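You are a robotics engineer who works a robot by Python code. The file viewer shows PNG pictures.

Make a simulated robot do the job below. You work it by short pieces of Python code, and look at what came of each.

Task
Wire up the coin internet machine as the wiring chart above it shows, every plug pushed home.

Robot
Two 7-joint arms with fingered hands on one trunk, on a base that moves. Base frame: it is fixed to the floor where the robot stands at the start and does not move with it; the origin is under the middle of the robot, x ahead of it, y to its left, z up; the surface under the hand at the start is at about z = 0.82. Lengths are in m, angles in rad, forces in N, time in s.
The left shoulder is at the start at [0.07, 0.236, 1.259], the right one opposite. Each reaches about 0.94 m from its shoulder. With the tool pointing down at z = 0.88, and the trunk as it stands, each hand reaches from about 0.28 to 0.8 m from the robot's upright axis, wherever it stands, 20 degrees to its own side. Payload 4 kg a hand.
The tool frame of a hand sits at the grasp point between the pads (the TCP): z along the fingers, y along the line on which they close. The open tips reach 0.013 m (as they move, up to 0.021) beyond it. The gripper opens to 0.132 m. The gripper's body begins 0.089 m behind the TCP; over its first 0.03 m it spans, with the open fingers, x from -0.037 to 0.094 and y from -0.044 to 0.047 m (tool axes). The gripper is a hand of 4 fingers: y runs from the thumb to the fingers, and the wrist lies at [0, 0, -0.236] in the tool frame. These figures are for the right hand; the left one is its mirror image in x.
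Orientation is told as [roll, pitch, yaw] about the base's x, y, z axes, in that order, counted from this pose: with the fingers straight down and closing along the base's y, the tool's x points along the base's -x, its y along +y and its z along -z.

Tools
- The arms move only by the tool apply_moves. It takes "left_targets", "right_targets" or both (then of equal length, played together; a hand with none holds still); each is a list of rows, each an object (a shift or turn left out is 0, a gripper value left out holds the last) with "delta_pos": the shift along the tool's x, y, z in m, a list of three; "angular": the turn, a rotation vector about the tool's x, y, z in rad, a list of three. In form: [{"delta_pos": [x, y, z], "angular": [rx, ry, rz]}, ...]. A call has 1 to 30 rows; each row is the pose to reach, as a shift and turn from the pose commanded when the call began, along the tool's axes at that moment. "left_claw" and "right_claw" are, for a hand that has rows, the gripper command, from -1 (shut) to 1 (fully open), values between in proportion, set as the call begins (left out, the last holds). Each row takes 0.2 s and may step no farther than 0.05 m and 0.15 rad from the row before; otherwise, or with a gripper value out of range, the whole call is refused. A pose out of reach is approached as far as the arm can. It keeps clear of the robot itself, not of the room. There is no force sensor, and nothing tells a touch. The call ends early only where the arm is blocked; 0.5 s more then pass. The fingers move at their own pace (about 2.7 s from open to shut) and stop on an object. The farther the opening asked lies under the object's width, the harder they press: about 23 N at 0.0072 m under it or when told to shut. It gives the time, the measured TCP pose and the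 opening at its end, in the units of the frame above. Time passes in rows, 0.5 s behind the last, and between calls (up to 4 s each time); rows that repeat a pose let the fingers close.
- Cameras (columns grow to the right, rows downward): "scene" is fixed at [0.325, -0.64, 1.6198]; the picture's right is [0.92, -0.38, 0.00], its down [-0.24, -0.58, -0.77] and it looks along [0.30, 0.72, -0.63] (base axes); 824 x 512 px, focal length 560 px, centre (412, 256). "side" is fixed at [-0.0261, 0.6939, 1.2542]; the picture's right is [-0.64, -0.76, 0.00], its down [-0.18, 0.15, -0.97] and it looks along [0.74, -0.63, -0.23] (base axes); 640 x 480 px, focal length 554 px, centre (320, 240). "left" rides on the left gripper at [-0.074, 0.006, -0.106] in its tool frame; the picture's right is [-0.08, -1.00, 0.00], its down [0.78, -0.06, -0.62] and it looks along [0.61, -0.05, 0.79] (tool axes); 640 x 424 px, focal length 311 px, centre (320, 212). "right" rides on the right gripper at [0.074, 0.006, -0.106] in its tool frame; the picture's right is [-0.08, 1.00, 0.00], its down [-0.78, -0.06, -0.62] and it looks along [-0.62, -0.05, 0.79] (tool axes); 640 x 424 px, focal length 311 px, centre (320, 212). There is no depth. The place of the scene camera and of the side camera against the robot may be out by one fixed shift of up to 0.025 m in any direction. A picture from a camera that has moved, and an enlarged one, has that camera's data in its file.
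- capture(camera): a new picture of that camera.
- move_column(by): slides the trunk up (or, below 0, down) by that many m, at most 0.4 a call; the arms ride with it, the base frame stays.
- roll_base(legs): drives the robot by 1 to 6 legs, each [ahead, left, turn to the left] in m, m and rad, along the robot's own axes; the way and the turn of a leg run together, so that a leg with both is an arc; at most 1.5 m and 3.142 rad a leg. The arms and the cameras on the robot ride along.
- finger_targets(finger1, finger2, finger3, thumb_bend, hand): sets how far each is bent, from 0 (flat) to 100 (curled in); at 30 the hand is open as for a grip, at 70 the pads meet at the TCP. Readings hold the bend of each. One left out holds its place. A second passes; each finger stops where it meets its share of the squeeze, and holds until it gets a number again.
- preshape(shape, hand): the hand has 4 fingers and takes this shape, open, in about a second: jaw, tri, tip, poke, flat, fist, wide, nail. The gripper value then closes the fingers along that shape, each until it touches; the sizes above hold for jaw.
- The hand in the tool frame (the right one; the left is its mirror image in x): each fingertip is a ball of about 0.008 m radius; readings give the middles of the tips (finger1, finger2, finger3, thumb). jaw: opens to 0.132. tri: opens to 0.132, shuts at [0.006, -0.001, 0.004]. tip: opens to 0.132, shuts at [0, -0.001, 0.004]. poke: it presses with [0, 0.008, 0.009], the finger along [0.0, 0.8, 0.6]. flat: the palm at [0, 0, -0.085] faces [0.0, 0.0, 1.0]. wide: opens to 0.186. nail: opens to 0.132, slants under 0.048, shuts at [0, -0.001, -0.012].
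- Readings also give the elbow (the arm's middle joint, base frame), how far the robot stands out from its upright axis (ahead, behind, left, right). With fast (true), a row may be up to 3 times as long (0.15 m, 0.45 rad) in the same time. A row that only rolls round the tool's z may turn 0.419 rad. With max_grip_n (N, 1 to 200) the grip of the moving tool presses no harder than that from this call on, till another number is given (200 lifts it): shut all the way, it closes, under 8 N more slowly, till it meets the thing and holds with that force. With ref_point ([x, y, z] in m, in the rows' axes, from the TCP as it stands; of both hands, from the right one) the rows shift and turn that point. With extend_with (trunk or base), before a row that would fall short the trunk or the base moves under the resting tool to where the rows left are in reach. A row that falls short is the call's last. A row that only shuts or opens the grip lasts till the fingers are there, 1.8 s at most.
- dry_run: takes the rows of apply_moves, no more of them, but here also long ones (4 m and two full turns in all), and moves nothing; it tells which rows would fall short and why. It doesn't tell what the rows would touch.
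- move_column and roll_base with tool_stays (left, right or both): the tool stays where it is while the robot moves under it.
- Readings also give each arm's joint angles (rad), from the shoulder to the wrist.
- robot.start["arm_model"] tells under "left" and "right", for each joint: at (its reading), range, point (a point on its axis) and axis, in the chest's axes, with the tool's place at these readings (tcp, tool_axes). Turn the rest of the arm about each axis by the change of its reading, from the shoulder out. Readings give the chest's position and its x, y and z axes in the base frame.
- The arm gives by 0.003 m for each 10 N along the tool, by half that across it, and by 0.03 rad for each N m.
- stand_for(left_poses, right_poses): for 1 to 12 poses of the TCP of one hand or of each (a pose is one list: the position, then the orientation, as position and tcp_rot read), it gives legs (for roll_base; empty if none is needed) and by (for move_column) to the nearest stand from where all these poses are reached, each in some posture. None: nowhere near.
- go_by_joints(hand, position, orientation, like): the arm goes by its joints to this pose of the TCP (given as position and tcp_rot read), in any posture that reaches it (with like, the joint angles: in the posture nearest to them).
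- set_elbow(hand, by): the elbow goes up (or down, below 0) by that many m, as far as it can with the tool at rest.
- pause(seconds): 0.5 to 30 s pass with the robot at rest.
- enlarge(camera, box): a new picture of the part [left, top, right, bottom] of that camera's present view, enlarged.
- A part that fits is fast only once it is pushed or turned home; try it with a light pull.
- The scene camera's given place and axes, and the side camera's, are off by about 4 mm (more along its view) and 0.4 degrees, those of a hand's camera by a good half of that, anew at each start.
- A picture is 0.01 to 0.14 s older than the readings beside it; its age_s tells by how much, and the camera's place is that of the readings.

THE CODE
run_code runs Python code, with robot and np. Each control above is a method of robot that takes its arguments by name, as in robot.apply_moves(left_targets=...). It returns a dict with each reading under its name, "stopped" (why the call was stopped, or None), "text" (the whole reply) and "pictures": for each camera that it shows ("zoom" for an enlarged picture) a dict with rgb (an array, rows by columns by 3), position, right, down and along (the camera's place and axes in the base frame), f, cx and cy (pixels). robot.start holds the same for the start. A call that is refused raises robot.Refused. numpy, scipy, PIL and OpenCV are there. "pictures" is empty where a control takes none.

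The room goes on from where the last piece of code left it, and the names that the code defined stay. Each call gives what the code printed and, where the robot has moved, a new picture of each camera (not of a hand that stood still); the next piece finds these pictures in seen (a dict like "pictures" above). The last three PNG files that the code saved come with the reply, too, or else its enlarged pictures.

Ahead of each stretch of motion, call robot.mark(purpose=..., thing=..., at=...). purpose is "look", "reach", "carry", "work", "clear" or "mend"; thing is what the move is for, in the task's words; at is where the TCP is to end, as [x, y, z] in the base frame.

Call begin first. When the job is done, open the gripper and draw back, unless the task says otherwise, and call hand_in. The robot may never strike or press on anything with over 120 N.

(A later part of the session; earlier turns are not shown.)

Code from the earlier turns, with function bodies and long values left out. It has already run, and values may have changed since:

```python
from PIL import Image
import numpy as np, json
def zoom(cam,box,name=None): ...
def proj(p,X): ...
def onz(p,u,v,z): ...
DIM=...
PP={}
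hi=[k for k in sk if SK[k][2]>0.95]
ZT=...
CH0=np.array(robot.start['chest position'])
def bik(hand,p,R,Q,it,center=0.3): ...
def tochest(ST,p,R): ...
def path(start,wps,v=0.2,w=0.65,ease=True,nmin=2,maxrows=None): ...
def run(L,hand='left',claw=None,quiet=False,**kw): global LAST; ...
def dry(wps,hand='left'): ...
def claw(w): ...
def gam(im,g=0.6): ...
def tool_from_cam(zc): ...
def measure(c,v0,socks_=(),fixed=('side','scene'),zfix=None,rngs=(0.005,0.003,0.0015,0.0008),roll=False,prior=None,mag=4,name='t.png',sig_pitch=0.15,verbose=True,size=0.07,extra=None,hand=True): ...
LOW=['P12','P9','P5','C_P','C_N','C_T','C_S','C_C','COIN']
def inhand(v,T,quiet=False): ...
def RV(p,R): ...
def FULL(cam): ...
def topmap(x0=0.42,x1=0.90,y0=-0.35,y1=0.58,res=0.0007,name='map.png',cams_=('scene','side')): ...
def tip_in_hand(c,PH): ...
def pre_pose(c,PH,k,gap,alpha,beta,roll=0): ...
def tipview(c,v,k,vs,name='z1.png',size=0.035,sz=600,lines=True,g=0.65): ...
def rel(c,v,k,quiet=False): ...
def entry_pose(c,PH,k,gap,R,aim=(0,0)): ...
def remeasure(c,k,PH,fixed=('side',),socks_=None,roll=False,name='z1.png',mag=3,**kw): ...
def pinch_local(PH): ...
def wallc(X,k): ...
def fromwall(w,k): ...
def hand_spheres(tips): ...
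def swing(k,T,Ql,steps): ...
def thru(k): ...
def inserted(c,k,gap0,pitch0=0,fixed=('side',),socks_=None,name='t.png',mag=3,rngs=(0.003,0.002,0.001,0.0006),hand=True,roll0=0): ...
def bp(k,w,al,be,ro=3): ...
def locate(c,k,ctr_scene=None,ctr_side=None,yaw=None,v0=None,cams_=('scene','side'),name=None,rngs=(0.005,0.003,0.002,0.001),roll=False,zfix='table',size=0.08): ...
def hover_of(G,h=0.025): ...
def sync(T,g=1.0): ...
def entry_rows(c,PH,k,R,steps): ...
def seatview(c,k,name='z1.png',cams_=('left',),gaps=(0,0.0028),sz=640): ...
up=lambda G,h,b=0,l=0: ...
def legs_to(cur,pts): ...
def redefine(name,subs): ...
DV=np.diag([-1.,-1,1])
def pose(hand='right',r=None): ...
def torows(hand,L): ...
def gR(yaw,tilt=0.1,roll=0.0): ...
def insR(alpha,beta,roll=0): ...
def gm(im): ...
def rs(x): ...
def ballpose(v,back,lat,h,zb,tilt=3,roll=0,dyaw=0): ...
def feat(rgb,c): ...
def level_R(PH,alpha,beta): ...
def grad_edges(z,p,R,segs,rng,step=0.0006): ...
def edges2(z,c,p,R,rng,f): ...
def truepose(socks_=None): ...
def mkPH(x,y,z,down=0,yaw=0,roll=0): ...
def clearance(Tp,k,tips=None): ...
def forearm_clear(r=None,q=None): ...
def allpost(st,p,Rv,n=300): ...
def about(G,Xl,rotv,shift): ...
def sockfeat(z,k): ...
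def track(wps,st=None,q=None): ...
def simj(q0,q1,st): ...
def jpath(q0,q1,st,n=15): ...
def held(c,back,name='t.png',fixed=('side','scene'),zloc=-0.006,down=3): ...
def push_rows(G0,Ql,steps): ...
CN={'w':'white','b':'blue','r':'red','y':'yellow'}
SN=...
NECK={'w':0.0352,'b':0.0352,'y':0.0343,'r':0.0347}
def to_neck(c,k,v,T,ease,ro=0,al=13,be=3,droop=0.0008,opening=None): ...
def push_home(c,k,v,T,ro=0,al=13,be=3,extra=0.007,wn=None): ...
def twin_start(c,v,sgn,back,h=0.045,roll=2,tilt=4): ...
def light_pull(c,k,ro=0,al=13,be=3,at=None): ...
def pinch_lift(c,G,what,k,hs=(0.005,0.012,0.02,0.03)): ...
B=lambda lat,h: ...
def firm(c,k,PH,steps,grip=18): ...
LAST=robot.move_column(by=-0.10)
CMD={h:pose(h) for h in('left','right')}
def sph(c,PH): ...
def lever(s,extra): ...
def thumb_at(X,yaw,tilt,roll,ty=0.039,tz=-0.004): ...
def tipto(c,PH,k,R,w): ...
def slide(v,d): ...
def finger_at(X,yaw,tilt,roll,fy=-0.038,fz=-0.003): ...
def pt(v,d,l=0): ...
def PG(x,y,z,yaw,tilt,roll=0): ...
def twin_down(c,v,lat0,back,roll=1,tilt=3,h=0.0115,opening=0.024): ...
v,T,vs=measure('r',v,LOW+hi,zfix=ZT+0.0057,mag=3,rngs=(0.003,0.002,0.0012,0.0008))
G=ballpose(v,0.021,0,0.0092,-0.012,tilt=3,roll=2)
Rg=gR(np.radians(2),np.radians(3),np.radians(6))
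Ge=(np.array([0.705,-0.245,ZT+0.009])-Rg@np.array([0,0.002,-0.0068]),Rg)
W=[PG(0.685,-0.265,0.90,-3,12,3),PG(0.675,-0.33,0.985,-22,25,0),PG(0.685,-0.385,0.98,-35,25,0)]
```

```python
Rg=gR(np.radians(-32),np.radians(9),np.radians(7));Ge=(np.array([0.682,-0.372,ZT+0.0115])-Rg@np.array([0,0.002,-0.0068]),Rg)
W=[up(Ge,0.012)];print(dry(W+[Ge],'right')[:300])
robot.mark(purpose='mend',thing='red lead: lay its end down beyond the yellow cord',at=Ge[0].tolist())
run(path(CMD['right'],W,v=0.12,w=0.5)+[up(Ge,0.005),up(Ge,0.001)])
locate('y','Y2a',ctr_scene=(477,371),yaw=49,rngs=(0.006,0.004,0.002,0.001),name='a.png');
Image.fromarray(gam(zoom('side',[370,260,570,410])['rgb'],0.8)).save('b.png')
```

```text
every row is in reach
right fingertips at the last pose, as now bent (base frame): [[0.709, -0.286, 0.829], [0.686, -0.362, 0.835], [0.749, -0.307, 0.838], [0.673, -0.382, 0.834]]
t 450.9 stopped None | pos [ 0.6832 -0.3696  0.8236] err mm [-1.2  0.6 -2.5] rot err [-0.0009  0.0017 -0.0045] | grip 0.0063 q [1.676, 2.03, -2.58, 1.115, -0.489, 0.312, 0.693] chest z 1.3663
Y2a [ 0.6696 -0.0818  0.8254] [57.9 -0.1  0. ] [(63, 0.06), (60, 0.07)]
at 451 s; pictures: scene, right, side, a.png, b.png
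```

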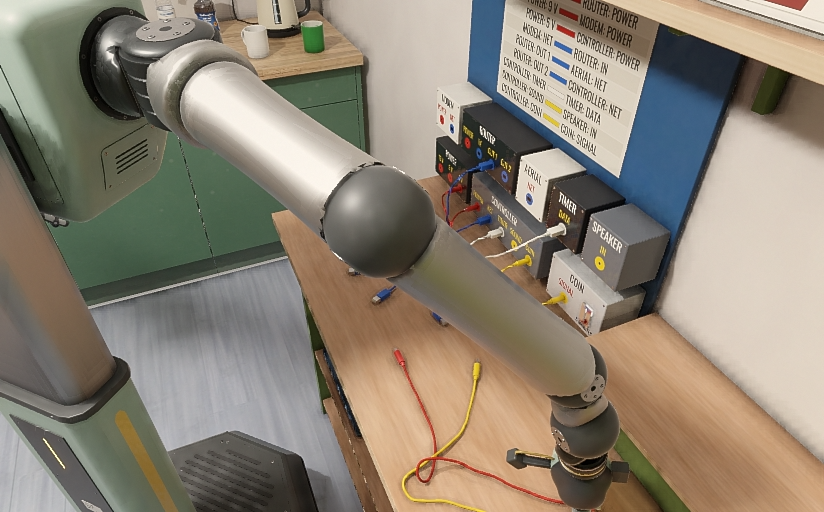

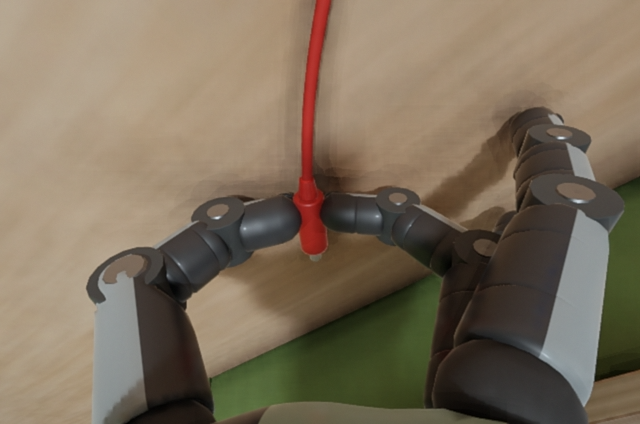

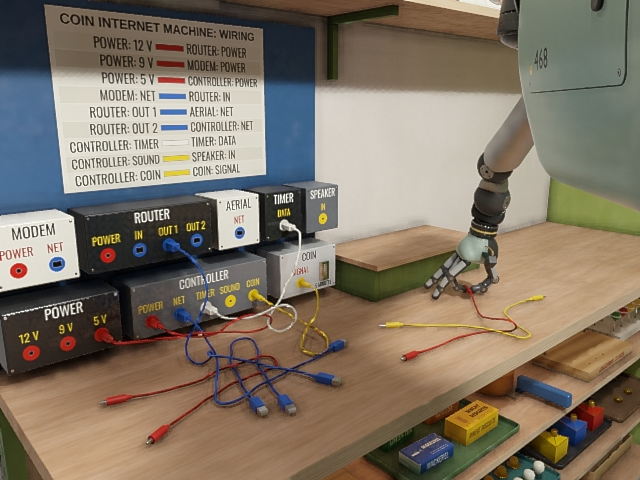

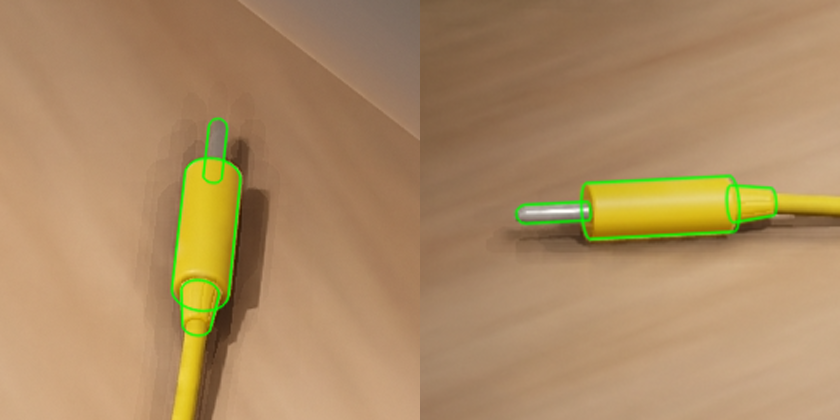

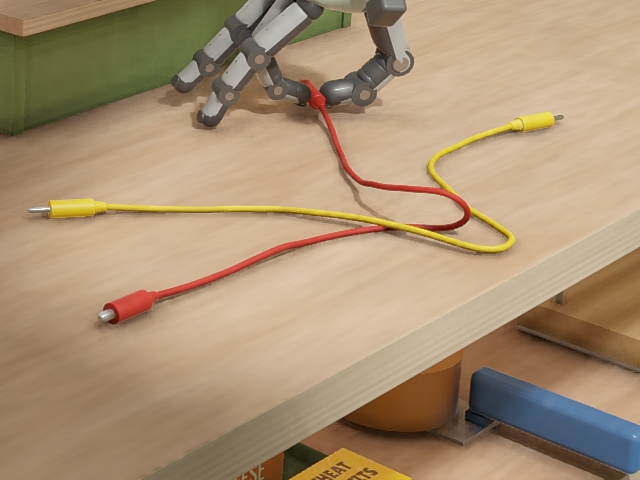

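```python
import inspect
names=['gR','insR','PG','path','run','dry','claw','pose','up','sync','truepose','ballpose','twin_start','twin_down','finger_at','thumb_at','pt','slide','pinch_lift','held','measure','locate','remeasure','inserted','inhand','mkPH','level_R','entry_pose','entry_rows','tipto','push_rows','firm','about','pinch_local','bp','wallc','fromwall','clearance','to_neck','push_home','light_pull','seatview','topmap','zoom','gam','legs_to','forearm_clear','allpost','track']
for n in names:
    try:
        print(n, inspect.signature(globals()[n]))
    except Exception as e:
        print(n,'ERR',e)
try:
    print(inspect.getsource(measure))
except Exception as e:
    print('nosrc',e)
print(PP.keys()); print(DIM); print(CN,SN,NECK); print(LOW)
print(CMD['right']); print(LAST['text'][:2500])
from PIL import Image
for c_ in ('scene','side','right'):
    p=robot.capture(camera=c_)['pictures'][c_]
    Image.fromarray(p['rgb']).save(f'/tmp/now_{c_}.png')
```

```text
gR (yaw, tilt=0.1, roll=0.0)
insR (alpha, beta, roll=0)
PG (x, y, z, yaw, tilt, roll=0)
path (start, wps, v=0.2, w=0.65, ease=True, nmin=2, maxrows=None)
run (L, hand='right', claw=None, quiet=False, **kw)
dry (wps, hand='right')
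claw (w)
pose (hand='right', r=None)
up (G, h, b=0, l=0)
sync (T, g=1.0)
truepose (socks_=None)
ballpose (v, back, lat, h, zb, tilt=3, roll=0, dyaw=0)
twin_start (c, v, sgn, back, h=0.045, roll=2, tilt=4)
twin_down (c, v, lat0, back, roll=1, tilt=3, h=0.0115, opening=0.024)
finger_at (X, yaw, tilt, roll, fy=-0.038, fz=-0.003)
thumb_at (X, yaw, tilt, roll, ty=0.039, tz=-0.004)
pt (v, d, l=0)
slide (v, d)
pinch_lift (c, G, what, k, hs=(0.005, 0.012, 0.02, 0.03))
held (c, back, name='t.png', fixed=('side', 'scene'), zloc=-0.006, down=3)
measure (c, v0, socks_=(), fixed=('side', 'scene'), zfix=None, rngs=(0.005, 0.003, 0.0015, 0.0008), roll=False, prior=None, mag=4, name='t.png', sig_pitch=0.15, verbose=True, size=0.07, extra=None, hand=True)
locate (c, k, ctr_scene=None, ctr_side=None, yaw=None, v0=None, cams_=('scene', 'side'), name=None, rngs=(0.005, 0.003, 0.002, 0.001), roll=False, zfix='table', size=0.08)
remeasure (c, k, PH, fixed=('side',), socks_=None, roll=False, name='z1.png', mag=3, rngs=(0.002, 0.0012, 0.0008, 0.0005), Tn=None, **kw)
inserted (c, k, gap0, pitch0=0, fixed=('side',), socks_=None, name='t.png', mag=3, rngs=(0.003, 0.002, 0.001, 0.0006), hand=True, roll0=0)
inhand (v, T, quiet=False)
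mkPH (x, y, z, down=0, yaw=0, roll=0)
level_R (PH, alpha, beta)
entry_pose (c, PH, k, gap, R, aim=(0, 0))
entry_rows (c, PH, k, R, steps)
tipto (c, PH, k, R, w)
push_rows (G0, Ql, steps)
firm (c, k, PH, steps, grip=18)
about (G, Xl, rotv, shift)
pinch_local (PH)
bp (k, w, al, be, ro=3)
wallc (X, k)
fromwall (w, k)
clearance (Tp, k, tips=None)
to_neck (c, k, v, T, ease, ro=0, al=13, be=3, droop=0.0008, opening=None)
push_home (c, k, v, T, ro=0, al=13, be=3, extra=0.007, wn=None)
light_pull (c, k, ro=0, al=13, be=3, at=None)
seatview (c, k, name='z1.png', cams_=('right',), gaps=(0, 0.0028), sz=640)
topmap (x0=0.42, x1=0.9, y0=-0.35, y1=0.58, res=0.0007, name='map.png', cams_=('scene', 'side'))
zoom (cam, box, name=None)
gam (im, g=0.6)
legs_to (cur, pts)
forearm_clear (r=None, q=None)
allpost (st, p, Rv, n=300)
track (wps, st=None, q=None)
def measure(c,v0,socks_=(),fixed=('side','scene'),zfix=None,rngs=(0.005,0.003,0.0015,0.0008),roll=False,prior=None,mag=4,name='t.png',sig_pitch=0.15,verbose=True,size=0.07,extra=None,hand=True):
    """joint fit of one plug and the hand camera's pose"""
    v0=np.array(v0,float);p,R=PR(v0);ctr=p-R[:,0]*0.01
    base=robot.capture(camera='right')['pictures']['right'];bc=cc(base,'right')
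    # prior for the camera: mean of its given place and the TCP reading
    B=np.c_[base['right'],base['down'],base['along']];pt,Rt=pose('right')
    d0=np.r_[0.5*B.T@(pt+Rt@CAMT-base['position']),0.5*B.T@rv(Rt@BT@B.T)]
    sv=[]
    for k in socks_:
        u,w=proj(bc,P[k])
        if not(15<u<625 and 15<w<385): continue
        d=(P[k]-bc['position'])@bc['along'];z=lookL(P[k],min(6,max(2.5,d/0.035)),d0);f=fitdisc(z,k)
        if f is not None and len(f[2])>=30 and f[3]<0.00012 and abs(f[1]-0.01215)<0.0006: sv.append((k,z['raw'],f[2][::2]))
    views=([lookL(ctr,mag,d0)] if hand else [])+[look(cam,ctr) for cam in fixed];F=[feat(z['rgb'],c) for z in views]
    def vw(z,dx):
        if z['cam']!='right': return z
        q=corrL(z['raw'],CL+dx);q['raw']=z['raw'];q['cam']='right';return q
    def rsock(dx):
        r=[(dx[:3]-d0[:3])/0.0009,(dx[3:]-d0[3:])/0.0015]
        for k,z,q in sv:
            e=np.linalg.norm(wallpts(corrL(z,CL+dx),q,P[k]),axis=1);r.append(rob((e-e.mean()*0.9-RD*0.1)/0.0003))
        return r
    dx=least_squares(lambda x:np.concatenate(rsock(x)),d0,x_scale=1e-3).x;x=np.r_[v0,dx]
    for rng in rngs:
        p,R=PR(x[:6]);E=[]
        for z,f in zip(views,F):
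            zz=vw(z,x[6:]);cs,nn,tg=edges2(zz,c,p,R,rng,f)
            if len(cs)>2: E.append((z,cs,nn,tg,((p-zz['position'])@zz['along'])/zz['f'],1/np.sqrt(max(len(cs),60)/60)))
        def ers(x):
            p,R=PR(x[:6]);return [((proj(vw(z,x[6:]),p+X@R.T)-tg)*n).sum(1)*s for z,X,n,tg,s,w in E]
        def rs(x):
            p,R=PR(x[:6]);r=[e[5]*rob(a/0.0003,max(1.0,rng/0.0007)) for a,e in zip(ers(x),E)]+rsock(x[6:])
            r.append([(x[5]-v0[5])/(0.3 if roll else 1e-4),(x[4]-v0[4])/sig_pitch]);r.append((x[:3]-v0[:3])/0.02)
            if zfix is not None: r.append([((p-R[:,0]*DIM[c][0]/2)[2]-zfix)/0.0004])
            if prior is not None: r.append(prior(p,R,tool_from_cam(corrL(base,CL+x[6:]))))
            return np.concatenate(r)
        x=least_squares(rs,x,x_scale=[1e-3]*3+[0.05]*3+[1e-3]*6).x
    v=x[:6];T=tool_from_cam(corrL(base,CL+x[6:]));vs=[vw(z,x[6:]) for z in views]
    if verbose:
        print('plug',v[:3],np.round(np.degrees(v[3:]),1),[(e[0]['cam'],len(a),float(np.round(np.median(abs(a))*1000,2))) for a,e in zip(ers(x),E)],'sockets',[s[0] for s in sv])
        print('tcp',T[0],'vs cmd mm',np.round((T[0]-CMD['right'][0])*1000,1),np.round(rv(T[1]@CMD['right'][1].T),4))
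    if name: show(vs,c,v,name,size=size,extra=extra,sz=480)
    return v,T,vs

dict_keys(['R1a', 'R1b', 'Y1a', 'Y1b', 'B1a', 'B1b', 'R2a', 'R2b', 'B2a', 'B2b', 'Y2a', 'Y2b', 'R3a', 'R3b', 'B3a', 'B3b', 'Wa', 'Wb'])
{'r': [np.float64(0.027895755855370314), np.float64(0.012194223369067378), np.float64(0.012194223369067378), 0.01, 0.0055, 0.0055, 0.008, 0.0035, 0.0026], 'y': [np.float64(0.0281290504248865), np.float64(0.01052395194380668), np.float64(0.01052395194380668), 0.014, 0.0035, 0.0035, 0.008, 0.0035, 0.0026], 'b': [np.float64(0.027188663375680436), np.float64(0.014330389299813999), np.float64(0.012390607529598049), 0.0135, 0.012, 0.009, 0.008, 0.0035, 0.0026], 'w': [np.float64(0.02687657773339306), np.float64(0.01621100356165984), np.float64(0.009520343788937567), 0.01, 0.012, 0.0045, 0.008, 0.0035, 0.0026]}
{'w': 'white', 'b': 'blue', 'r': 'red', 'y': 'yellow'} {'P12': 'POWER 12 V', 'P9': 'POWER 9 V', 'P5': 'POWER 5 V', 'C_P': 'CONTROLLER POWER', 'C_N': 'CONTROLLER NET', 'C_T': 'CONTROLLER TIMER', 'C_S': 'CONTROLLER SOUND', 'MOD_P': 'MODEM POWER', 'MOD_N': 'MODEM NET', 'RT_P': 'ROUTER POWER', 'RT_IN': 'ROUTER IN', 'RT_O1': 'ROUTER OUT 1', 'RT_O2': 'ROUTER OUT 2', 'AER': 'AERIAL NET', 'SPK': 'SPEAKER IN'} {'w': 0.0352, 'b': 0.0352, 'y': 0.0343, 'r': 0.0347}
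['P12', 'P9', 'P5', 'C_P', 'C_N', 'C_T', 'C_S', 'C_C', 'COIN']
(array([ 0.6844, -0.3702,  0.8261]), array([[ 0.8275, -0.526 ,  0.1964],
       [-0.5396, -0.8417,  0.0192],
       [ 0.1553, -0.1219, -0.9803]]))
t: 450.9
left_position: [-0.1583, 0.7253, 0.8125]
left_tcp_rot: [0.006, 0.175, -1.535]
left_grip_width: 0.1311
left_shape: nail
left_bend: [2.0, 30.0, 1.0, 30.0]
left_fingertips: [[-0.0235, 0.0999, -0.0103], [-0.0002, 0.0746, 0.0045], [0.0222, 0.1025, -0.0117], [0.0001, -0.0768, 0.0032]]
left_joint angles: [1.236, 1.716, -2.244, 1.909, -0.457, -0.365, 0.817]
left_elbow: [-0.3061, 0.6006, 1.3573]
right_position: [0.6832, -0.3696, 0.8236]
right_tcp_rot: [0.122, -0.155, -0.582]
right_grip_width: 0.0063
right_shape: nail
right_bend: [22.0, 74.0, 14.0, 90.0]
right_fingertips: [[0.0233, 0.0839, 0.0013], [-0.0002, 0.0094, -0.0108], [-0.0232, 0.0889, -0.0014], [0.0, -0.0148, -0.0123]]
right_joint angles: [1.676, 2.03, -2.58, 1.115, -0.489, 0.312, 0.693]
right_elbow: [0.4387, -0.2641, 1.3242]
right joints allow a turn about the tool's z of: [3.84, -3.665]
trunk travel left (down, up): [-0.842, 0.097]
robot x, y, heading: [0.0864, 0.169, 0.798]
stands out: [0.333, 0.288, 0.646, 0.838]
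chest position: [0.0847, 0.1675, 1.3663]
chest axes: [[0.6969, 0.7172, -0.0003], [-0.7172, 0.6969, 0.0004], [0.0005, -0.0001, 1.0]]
at 451 s; pictures: now_scene.png, now_side.png, now_right.png
```

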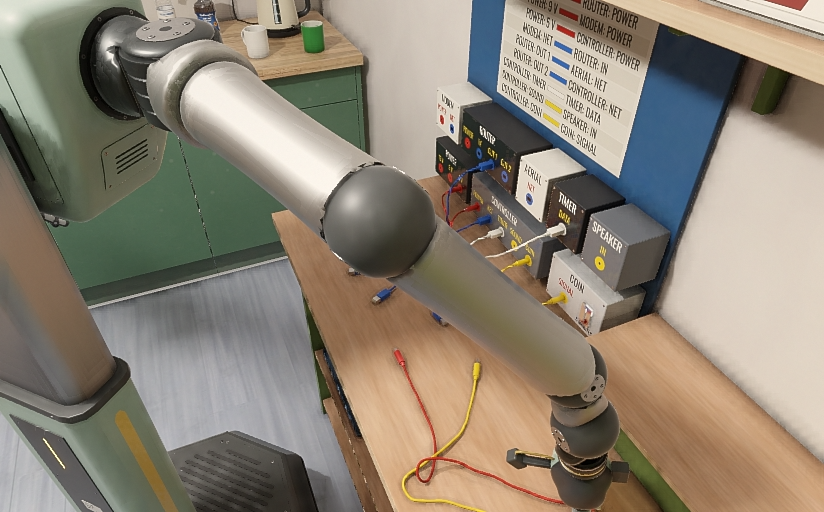

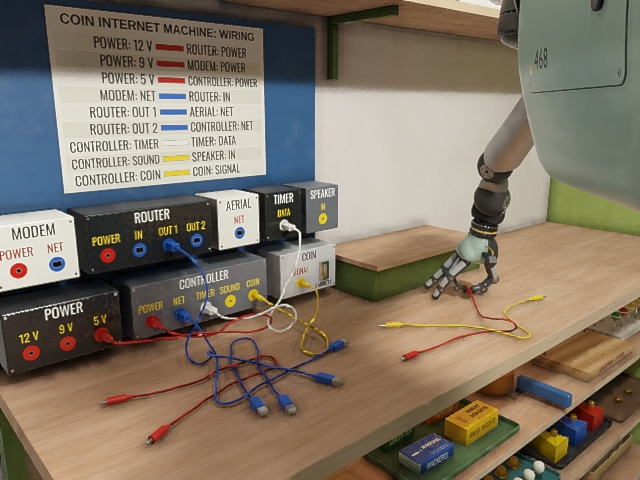

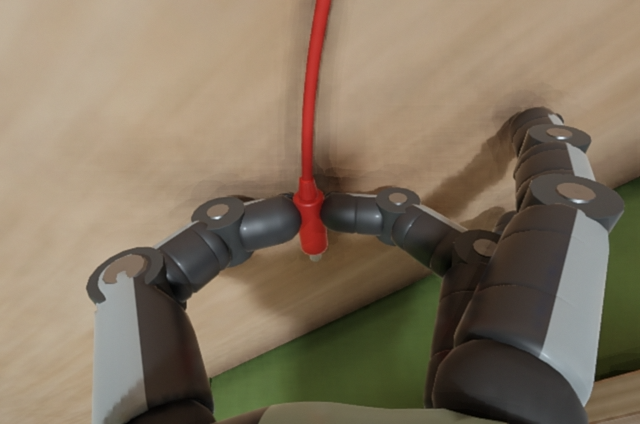

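```python
for k in PP: print(k,np.round(PP[k][:3],4),np.round(np.degrees(PP[k][3:]),1))
```

```text
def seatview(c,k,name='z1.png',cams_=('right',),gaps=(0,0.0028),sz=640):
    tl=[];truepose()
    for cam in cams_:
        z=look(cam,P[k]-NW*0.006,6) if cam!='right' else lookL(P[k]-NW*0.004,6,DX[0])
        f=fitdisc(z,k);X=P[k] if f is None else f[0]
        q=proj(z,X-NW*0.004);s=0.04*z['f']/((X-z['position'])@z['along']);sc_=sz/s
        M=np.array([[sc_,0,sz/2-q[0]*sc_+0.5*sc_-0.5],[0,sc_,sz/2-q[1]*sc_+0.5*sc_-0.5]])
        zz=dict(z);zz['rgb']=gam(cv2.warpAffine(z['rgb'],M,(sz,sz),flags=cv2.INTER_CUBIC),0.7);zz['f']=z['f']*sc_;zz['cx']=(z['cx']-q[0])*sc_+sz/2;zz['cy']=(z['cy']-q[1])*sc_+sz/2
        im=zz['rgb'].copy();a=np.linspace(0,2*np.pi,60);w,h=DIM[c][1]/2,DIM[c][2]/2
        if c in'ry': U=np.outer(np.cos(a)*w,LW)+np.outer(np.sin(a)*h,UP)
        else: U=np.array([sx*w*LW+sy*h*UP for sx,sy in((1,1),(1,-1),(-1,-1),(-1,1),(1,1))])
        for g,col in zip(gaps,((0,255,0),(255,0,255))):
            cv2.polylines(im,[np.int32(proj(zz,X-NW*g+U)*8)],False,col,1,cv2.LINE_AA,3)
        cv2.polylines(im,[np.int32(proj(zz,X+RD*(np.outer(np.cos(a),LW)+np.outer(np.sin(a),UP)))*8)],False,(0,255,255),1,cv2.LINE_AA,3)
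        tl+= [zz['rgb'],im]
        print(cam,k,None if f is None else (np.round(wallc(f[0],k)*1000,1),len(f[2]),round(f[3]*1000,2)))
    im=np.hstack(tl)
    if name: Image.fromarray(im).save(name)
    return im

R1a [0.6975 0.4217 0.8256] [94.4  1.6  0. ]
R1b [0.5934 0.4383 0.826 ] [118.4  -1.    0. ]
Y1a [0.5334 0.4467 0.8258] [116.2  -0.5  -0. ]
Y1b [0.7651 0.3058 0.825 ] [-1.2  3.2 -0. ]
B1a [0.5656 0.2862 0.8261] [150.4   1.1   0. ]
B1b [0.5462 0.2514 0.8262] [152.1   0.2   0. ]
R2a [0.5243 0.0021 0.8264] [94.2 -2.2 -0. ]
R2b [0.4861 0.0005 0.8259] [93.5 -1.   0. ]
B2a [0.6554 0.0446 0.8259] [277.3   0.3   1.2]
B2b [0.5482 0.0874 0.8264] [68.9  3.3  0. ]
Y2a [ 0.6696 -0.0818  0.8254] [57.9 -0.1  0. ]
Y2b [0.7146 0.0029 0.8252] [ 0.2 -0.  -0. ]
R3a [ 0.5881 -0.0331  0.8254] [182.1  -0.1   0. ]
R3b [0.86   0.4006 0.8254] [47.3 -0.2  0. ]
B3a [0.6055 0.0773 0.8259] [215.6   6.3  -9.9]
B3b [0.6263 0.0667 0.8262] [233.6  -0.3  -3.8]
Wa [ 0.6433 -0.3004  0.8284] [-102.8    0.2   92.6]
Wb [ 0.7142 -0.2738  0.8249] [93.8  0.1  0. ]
at 451 s; pictures: none, as the robot has not moved
```

```python
a=zoom('scene',[380,400,520,512])['rgb'];b=zoom('side',[440,280,560,360])['rgb']
Image.fromarray(a).save('z1.png');Image.fromarray(b).save('z2.png')
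im=locate('y','Y2a',v0=PP['Y2a'],name='t.png')
print(PP['Y2a'])
```

```text
Y2a [ 0.6695 -0.0819  0.8255] [57.8 -0.2  0. ] [(61, 0.05), (59, 0.07)]
[ 0.6695 -0.0819  0.8255  1.0091 -0.0041  0.    ]
at 451 s; pictures: z1.png, z2.png, t.png
```

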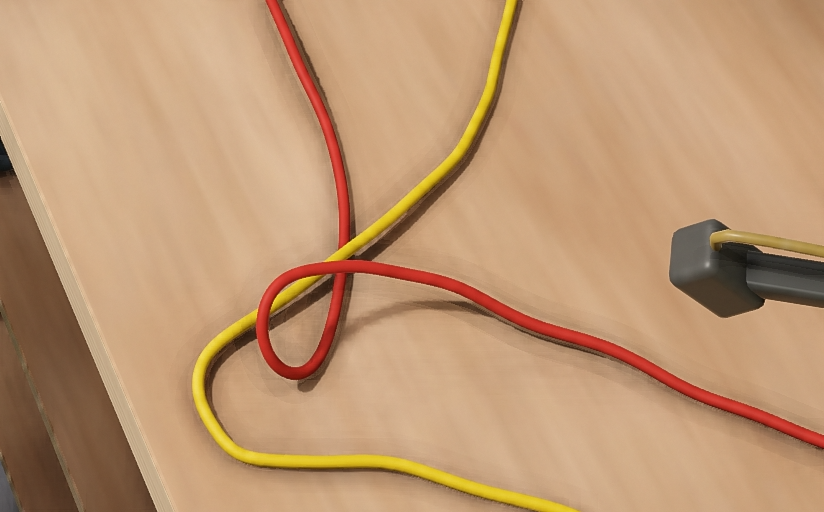

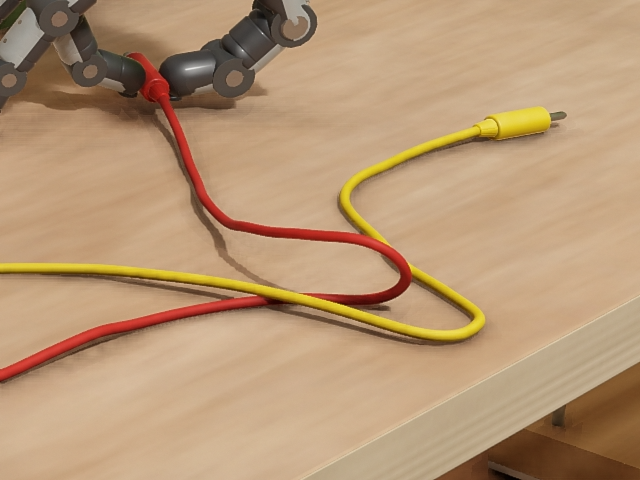

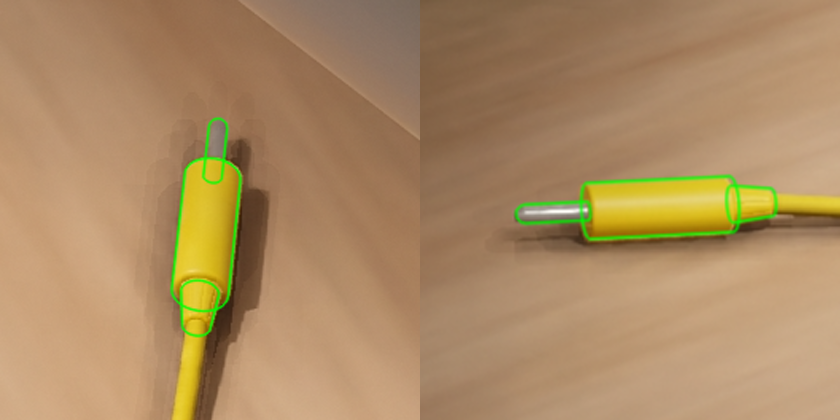

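```python
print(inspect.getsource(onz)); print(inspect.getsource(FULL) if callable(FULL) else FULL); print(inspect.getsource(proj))
Fs,Fd=FULL('scene'),FULL('side')
def ray(F,u,v):
    d=F['along']+F['right']*(u-F['cx'])/F['f']+F['down']*(v-F['cy'])/F['f'];return d/np.linalg.norm(d)
def unz(box,W,Hh,u,v):
    s=max((box[2]-box[0])/W,(box[3]-box[1])/Hh);return ((box[0]+box[2])/2+(u-W/2)*s,(box[1]+box[3])/2+(v-Hh/2)*s)
sc=[(343,200),(341,290),(330,340),(302,374),(272,355),(262,320),(280,280),(330,267),(400,272),(470,292),(540,328),(620,355),(700,395),(824,442)]
sd=[(0,378),(100,330),(200,308),(270,298),(330,298),(380,297),(406,275),(390,250),(350,238),(290,232),(235,226),(205,200),(185,150),(165,105)]
S=np.array([unz([380,400,520,512],824,512,*q) for q in sc]);D=np.array([unz([440,280,560,360],640,480,*q) for q in sd])
from scipy.interpolate import interp1d
Dd=interp1d(np.arange(len(D)),D,axis=0)(np.linspace(0,len(D)-1,300))
for q in S:
    d=ray(Fs,*q);zs=np.linspace(0.82,0.9,161);X=Fs['position']+np.outer((zs-Fs['position'][2])/d[2],d)
    e=np.linalg.norm(proj(Fd,X)[:,None]-Dd[None],axis=2).min(1)
    mins=[i for i in range(len(zs)) if (i==0 or e[i]<=e[i-1]) and (i==len(zs)-1 or e[i]<=e[i+1]) and e[i]<1.5]
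    print([np.round(X[i],3).tolist() for i in mins])
for q in [(510,5),(490,90),(455,160),(400,210),(345,250),(250,315),(198,380),(240,455),(400,465),(570,511)]:
    print('y',np.round(onz(Fs,*unz([380,400,520,512],824,512,*q),ZT+0.003),3))
print(onz(Fd,538,298,ZT+0.005))
```

```text
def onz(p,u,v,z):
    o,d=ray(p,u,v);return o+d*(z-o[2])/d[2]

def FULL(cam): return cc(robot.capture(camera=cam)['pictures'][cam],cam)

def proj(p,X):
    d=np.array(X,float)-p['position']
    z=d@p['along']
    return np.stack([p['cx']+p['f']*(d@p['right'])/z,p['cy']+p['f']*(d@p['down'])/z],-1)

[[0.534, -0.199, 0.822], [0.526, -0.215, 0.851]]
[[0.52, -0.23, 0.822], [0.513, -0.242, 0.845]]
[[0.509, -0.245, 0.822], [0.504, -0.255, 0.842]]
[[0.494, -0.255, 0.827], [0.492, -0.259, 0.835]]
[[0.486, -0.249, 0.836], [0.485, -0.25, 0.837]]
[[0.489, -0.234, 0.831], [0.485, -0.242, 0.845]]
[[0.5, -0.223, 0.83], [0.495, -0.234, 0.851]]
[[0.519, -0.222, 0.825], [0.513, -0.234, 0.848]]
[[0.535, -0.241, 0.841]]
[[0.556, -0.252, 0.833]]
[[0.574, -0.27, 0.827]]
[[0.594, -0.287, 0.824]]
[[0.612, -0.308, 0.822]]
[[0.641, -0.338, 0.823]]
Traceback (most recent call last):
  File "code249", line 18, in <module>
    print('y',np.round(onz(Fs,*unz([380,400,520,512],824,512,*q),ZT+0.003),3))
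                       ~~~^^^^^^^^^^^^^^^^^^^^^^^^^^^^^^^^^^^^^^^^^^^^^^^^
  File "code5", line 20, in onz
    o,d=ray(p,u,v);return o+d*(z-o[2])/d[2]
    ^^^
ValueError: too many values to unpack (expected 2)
at 451 s; pictures: none, as the robot has not moved
```

```python
def ray(p,u,v):
    d=p['along']+p['right']*(u-p['cx'])/p['f']+p['down']*(v-p['cy'])/p['f']
    return np.array(p['position'],float),d/np.linalg.norm(d)
import types,dis
def gl(co):
    s={i.argval for i in dis.get_instructions(co) if i.opname in('LOAD_GLOBAL',)}
    for k_ in co.co_consts:
        if isinstance(k_,types.CodeType): s|=gl(k_)
    return s
USED={}
for n_,f_ in list(globals().items()):
    if isinstance(f_,types.FunctionType) and f_.__globals__ is globals():
        for g_ in gl(f_.__code__): USED.setdefault(g_,[]).append(n_)
for g_ in ['S','D','sc','sd','Fs','Fd','Dd','d','e','X','zs','a','b','im','q','p','n','k','names','mins','unz','ray','c_']:
    if g_ in USED: print(g_,USED[g_])
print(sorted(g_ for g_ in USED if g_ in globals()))
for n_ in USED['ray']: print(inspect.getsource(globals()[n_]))
```

```text
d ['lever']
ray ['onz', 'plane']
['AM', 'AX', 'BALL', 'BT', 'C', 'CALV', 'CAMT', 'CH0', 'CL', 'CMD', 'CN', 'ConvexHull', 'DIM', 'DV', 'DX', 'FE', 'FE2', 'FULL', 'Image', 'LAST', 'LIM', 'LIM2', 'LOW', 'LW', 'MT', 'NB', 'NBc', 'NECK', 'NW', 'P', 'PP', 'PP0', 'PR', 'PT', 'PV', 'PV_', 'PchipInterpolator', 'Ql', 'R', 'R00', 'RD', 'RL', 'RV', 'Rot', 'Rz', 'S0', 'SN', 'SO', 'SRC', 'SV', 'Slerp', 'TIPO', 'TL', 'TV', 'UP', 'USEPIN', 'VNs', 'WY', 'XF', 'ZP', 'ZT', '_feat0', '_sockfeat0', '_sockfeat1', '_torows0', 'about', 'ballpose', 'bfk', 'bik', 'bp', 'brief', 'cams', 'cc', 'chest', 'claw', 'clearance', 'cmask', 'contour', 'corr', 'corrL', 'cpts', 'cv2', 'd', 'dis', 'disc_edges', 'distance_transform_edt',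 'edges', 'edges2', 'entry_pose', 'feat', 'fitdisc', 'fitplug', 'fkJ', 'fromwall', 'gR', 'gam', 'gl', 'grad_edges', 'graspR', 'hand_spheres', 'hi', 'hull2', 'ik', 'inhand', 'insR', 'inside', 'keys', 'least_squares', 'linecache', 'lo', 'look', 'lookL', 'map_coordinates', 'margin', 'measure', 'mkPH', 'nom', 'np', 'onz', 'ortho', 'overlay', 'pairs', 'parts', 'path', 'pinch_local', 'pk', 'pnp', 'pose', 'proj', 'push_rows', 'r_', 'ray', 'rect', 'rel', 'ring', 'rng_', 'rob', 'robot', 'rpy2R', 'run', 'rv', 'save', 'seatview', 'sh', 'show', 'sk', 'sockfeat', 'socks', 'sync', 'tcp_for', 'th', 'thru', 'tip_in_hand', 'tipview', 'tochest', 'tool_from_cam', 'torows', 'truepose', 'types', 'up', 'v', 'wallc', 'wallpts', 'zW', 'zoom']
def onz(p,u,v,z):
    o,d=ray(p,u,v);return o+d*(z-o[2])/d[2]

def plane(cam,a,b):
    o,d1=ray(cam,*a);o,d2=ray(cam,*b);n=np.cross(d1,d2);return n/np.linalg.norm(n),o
at 451 s; pictures: none, as the robot has not moved
```

```python
c='y';k='SPK';v=PP['Y2a'].copy()
G0=CMD['right'];H=ballpose(v,0.0235,0,0.035,-0.012,4.5,3)
U1=up(G0,0.035);M1=PG(0.672,-0.27,0.885,10,7,5);M2=PG(0.655,-0.14,0.872,48,5,3)
W=[U1,M1,M2,H];print(dry(W));print(track(W))
robot.mark(purpose='clear',thing='red plug laid on the bench',at=U1[0].tolist())
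run([G0]*2,claw=claw(0.026),max_grip_n=200,quiet=True)
run([up(G0,0.008),up(G0,0.02)],quiet=True)
robot.mark(purpose='reach',thing='yellow plug for the speaker',at=ballpose(v,0.0235,0,0.009,-0.012,4.5,3)[0].tolist())
run(path(CMD['right'],W[1:],v=0.2),claw=claw(0.024))
v,T,vs=measure(c,v,LOW+hi,zfix=ZT+DIM[c][2]/2,mag=3)
```

```text
every row is in reach
right fingertips at the last pose, as now bent (base frame): [[0.573, -0.075, 0.843], [0.648, -0.096, 0.853], [0.592, -0.033, 0.849], [0.668, -0.109, 0.853]]
(array([ 0.82,  1.78, -1.81,  1.77, -0.53,  0.04, -0.25]), np.float64(0.1))
t 457.7 stopped None | pos [ 0.6558 -0.0994  0.8423] err mm [-0.3  0.8 -0.9] rot err [ 0.0018  0.0018 -0.0008] | grip 0.0239 q [0.991, 1.812, -1.923, 1.785, -0.583, 0.031, -0.279] chest z 1.3608
plug [ 0.6694 -0.0824  0.825 ] [57.6  1.  -0. ] [('right', 115, 0.13), ('side', 33, 0.14), ('scene', 21, 0.14)] sockets []
tcp [ 0.6559 -0.0997  0.8415] vs cmd mm [-0.2  0.5 -1.6] [ 0.0015  0.0014 -0.0011]
at 458 s; pictures: scene, right, side, t.png
```

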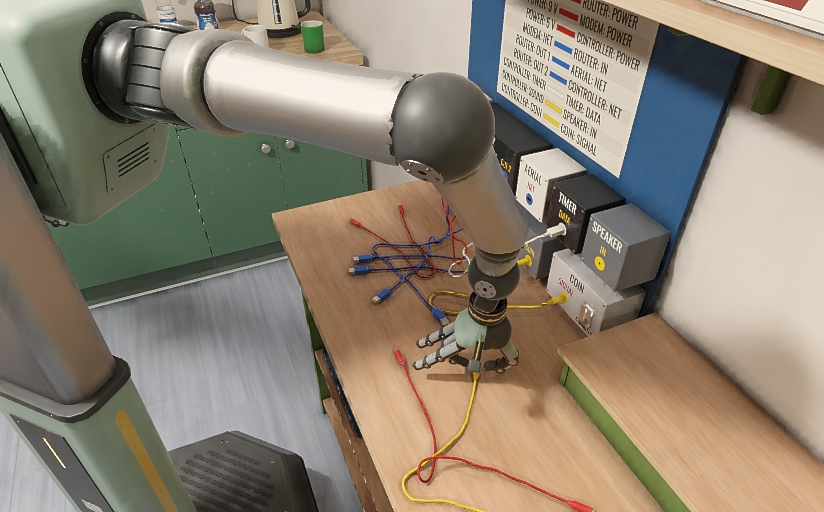

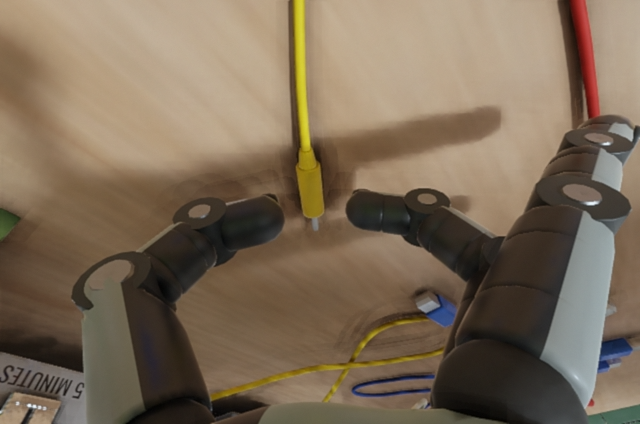

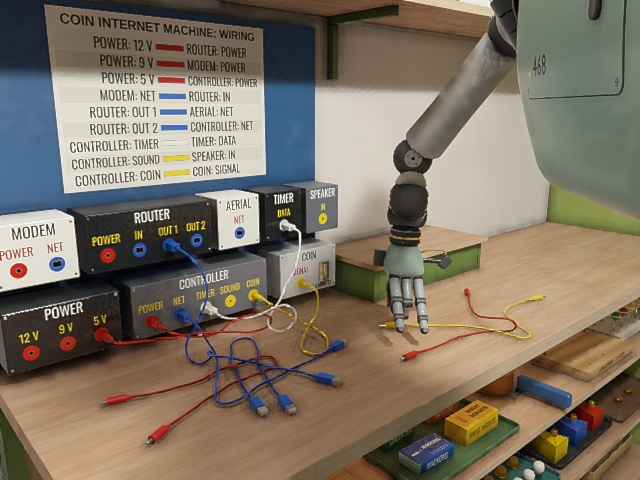

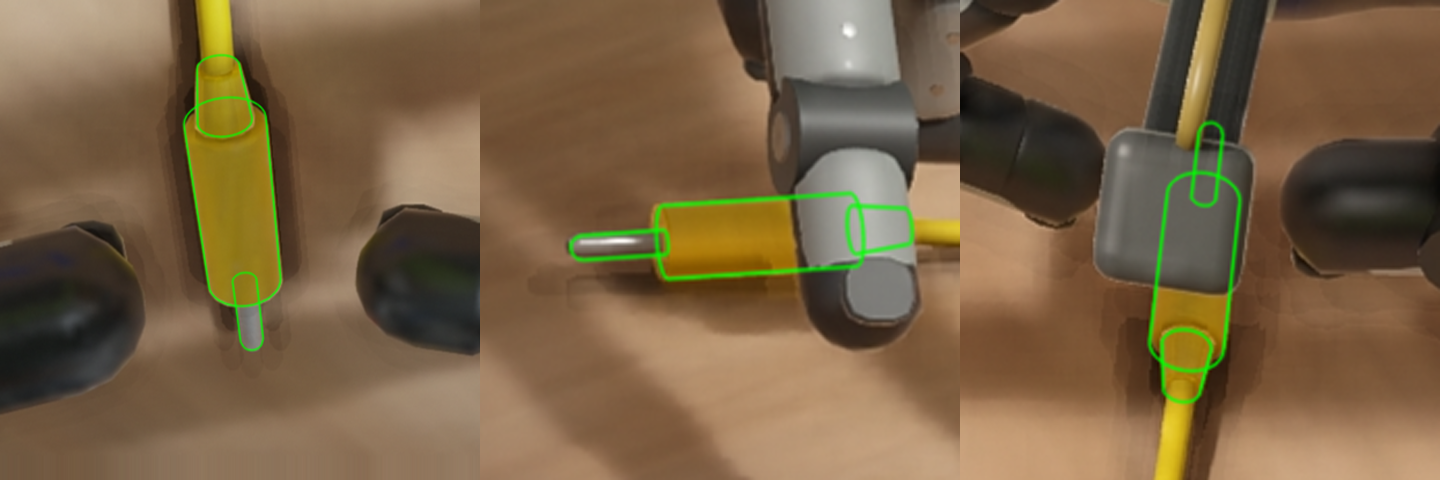

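```python
sync(T,0.7);v[4]=0
G=ballpose(v,0.0235,0,0.009,-0.012,4.5,3)
run(path(CMD['right'],[G],v=0.04,nmin=4))
pinch_lift(c,G,'yellow plug',k)
v,T,PH=held(c,0.0235)
```

```text
t 459.2 stopped None | pos [ 0.6546 -0.1012  0.8174] err mm [-1.4 -0.6  0.2] rot err [-0.001   0.0012  0.0028] | grip 0.024 q [0.965, 1.747, -1.977, 1.731, -0.499, 0.035, -0.265] chest z 1.3609
t 462.3 stopped None | pos [ 0.6557 -0.1015  0.8458] err mm [-0.3 -0.9 -1.4] rot err [-0.0006 -0.0002  0.0028] | grip 0.0052 q [0.972, 1.82, -1.904, 1.791, -0.583, 0.037, -0.279] chest z 1.3601
[[0.0234, 0.0879, -0.0012], [-0.0001, 0.008, -0.011], [-0.0232, 0.0868, 0.0], [0.0002, -0.0149, -0.0127]] [15.0, 74.0, 15.0, 90.0]
plug [ 0.6701 -0.0828  0.8536] [57.6  0.8 -0. ] [('right', 94, 0.1), ('side', 26, 0.11)] sockets []
tcp [ 0.6547 -0.1014  0.8458] vs cmd mm [-1.3 -0.8 -1.4] [-0.0005 -0.0008  0.0026]
in hand: shoulder [24.4  2.7 -6.1] axis at pinch (y,z) mm [ 2.6 -8.3] nose-down 5.3 yaw(to fingers) 0.2
at 462 s; pictures: scene, right, side, t.png
```

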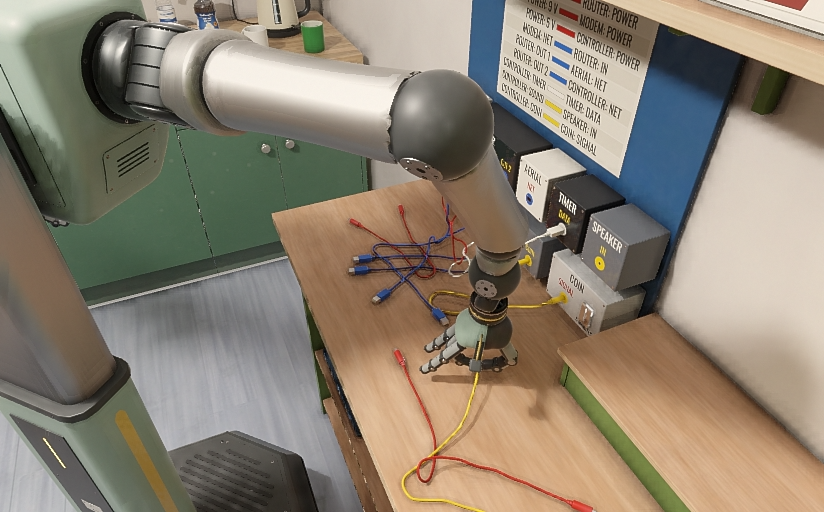

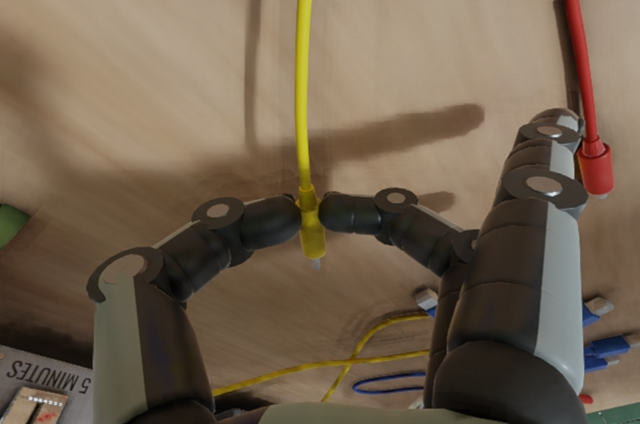

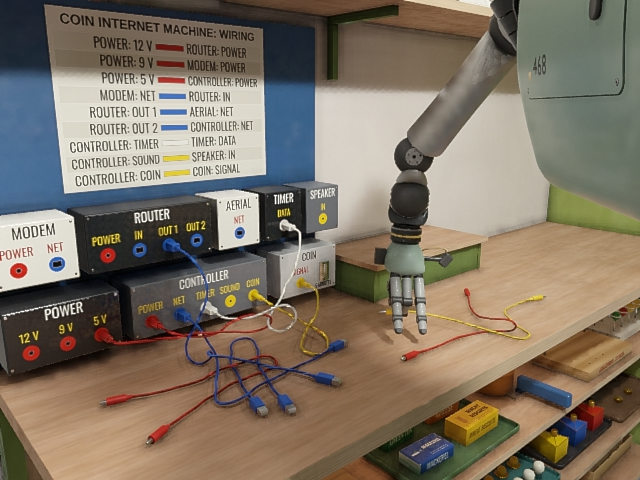

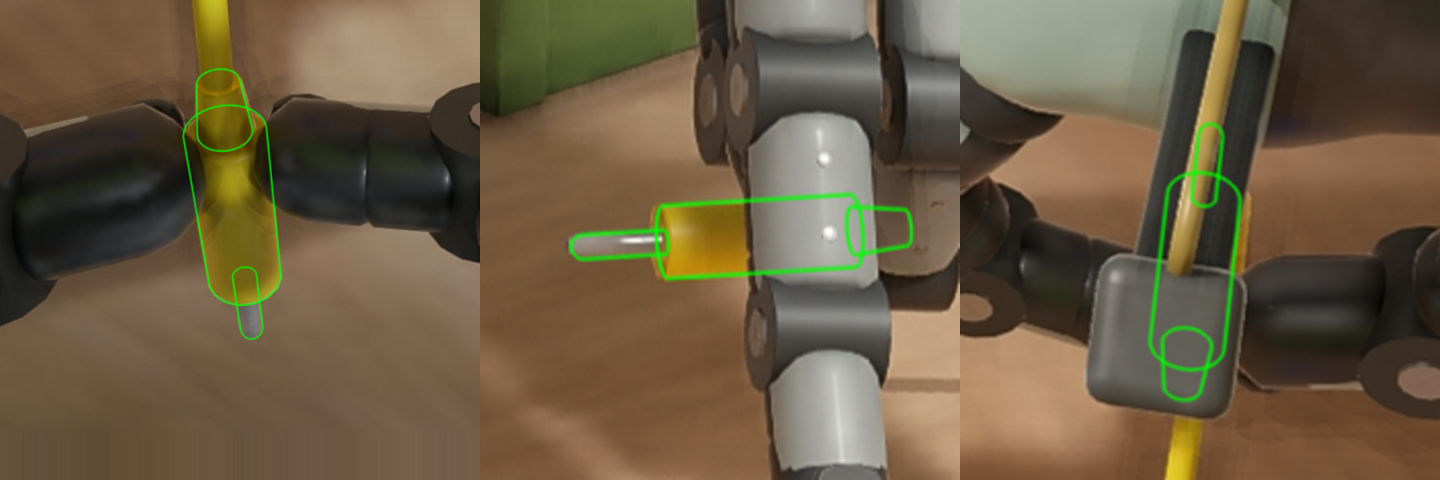

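```python
def trackc(wps):
    st=np.array([[*LAST['robot x, y, heading'],LAST['chest position'][2]-CH0[2]]]);Q=np.array([LAST['right_joint angles']],float);ms=[];cl=[]
    for p_,R_ in path(CMD['right'],wps):
        Q,m=bik('right',*tochest(st,p_,R_@DV),Q,6,center=0.15);ms.append(m[0]);cl.append(forearm_clear(q=Q[0])[1])
    return np.round(Q[0],2),'margin',round(min(ms),2),'shelf',round(min(cl),3),round(cl[-1],3)
PRE=entry_pose(c,PH,k,0.009,insR(4,3,9))
W1=[PG(0.635,-0.125,0.93,54,12,3),PG(0.615,-0.15,1.03,44,20,3)]
print(dry(W1+[PG(0.72,-0.125,1.035,20,12,6),PRE]));print(trackc(W1),trackc(W1+[PG(0.72,-0.125,1.035,20,12,6),PRE]),PRE[0],clearance(PRE,k))
run(path(CMD['right'],W1,v=0.13))
a=zoom('side',[400,200,560,360],'z2.png')
```

```text
every row is in reach
right fingertips at the last pose, as now bent (base frame): [[0.804, -0.011, 1.013], [0.832, -0.089, 1.012], [0.85, -0.008, 1.015], [0.834, -0.112, 1.01]]
(array([ 0.88,  2.47, -1.73,  2.15, -0.45,  0.27, -0.2 ]), 'margin', np.float64(0.1), 'shelf', 0.227, 0.235) (array([ 0.56,  1.75, -0.99,  1.34, -1.06,  0.36,  0.45]), 'margin', np.float64(0.1), 'shelf', 0.108, 0.111) [ 0.8341 -0.0962  1.0005] (0.0186, 5)
t 465.2 stopped None | pos [ 0.6146 -0.151   1.0279] err mm [-0.4 -1.  -2.1] rot err [0.0005 0.0012 0.0025] | grip 0.0052 q [1.051, 2.485, -1.742, 2.129, -0.618, 0.251, -0.265] chest z 1.3628
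at 465 s; pictures: scene, right, side, z2.png
```

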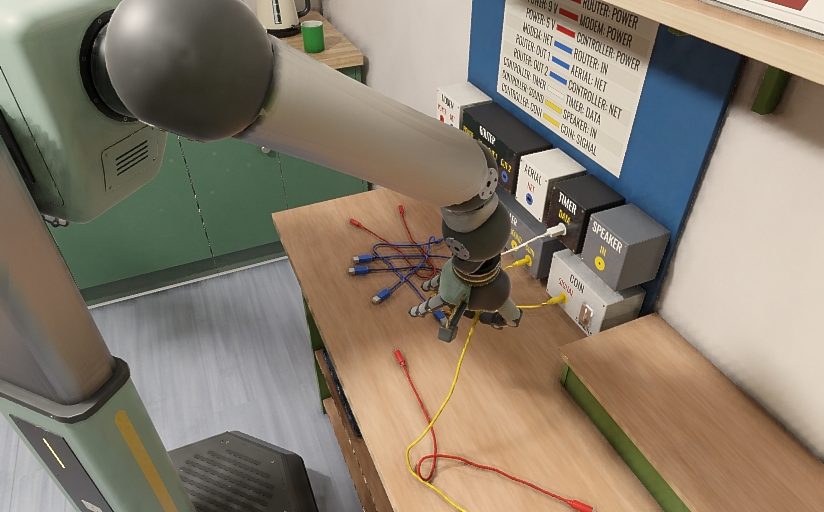

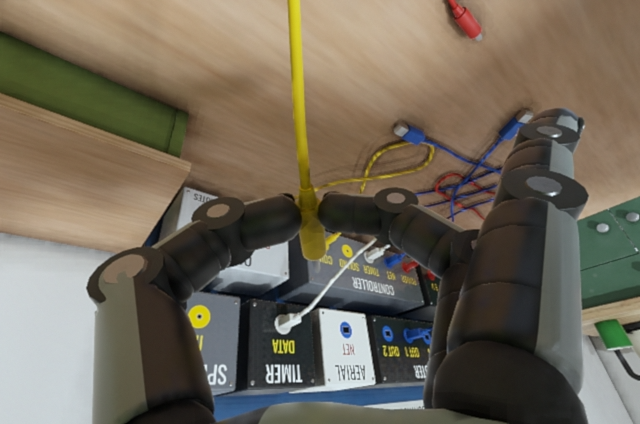

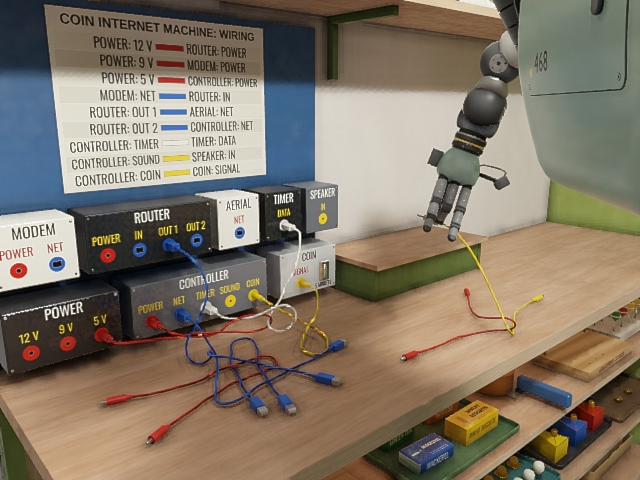

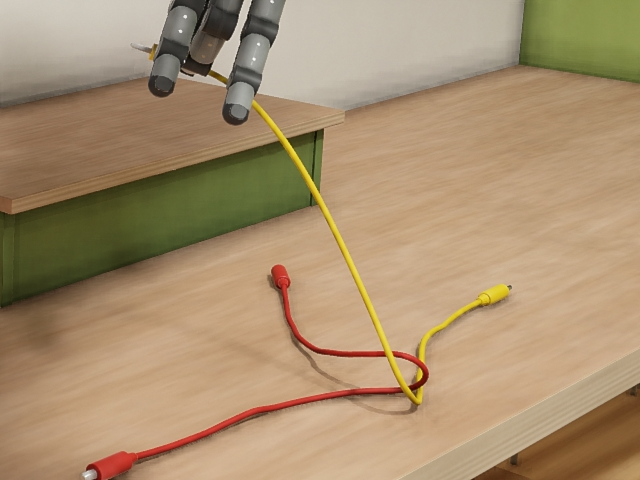

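```python
W2=[PG(0.612,-0.185,1.08,38,24,3),PG(0.635,-0.215,1.115,30,26,3)]
print(dry(W2+[PG(0.73,-0.17,1.075,16,16,6),PRE]));print(trackc(W2),trackc(W2+[PG(0.73,-0.17,1.075,16,16,6),PRE]))
run(path(CMD['right'],W2,v=0.11))
a=zoom('side',[400,170,580,360],'z2.png');a=zoom('scene',[360,380,560,512],'z1.png')
```

```text
every row is in reach
right fingertips at the last pose, as now bent (base frame): [[0.804, -0.011, 1.013], [0.832, -0.09, 1.012], [0.85, -0.008, 1.015], [0.834, -0.112, 1.01]]
(array([ 0.91,  2.57, -1.66,  2.07, -0.46,  0.44, -0.06]), 'margin', np.float64(-1.16), 'shelf', 0.216, 0.216) (array([ 0.53,  1.75, -0.98,  1.34, -1.04,  0.36,  0.46]), 'margin', np.float64(-1.16), 'shelf', 0.1, 0.109)
t 467.3 stopped None | pos [ 0.6352 -0.2131  1.1159] err mm [0.2 1.9 0.9] rot err [0.005  0.0017 0.0014] | grip 0.0052 q [0.267, 2.56, -1.854, 2.059, 0.394, 0.459, 0.229] chest z 1.3624
at 467 s; pictures: scene, right, side, z2.png, z1.png
```

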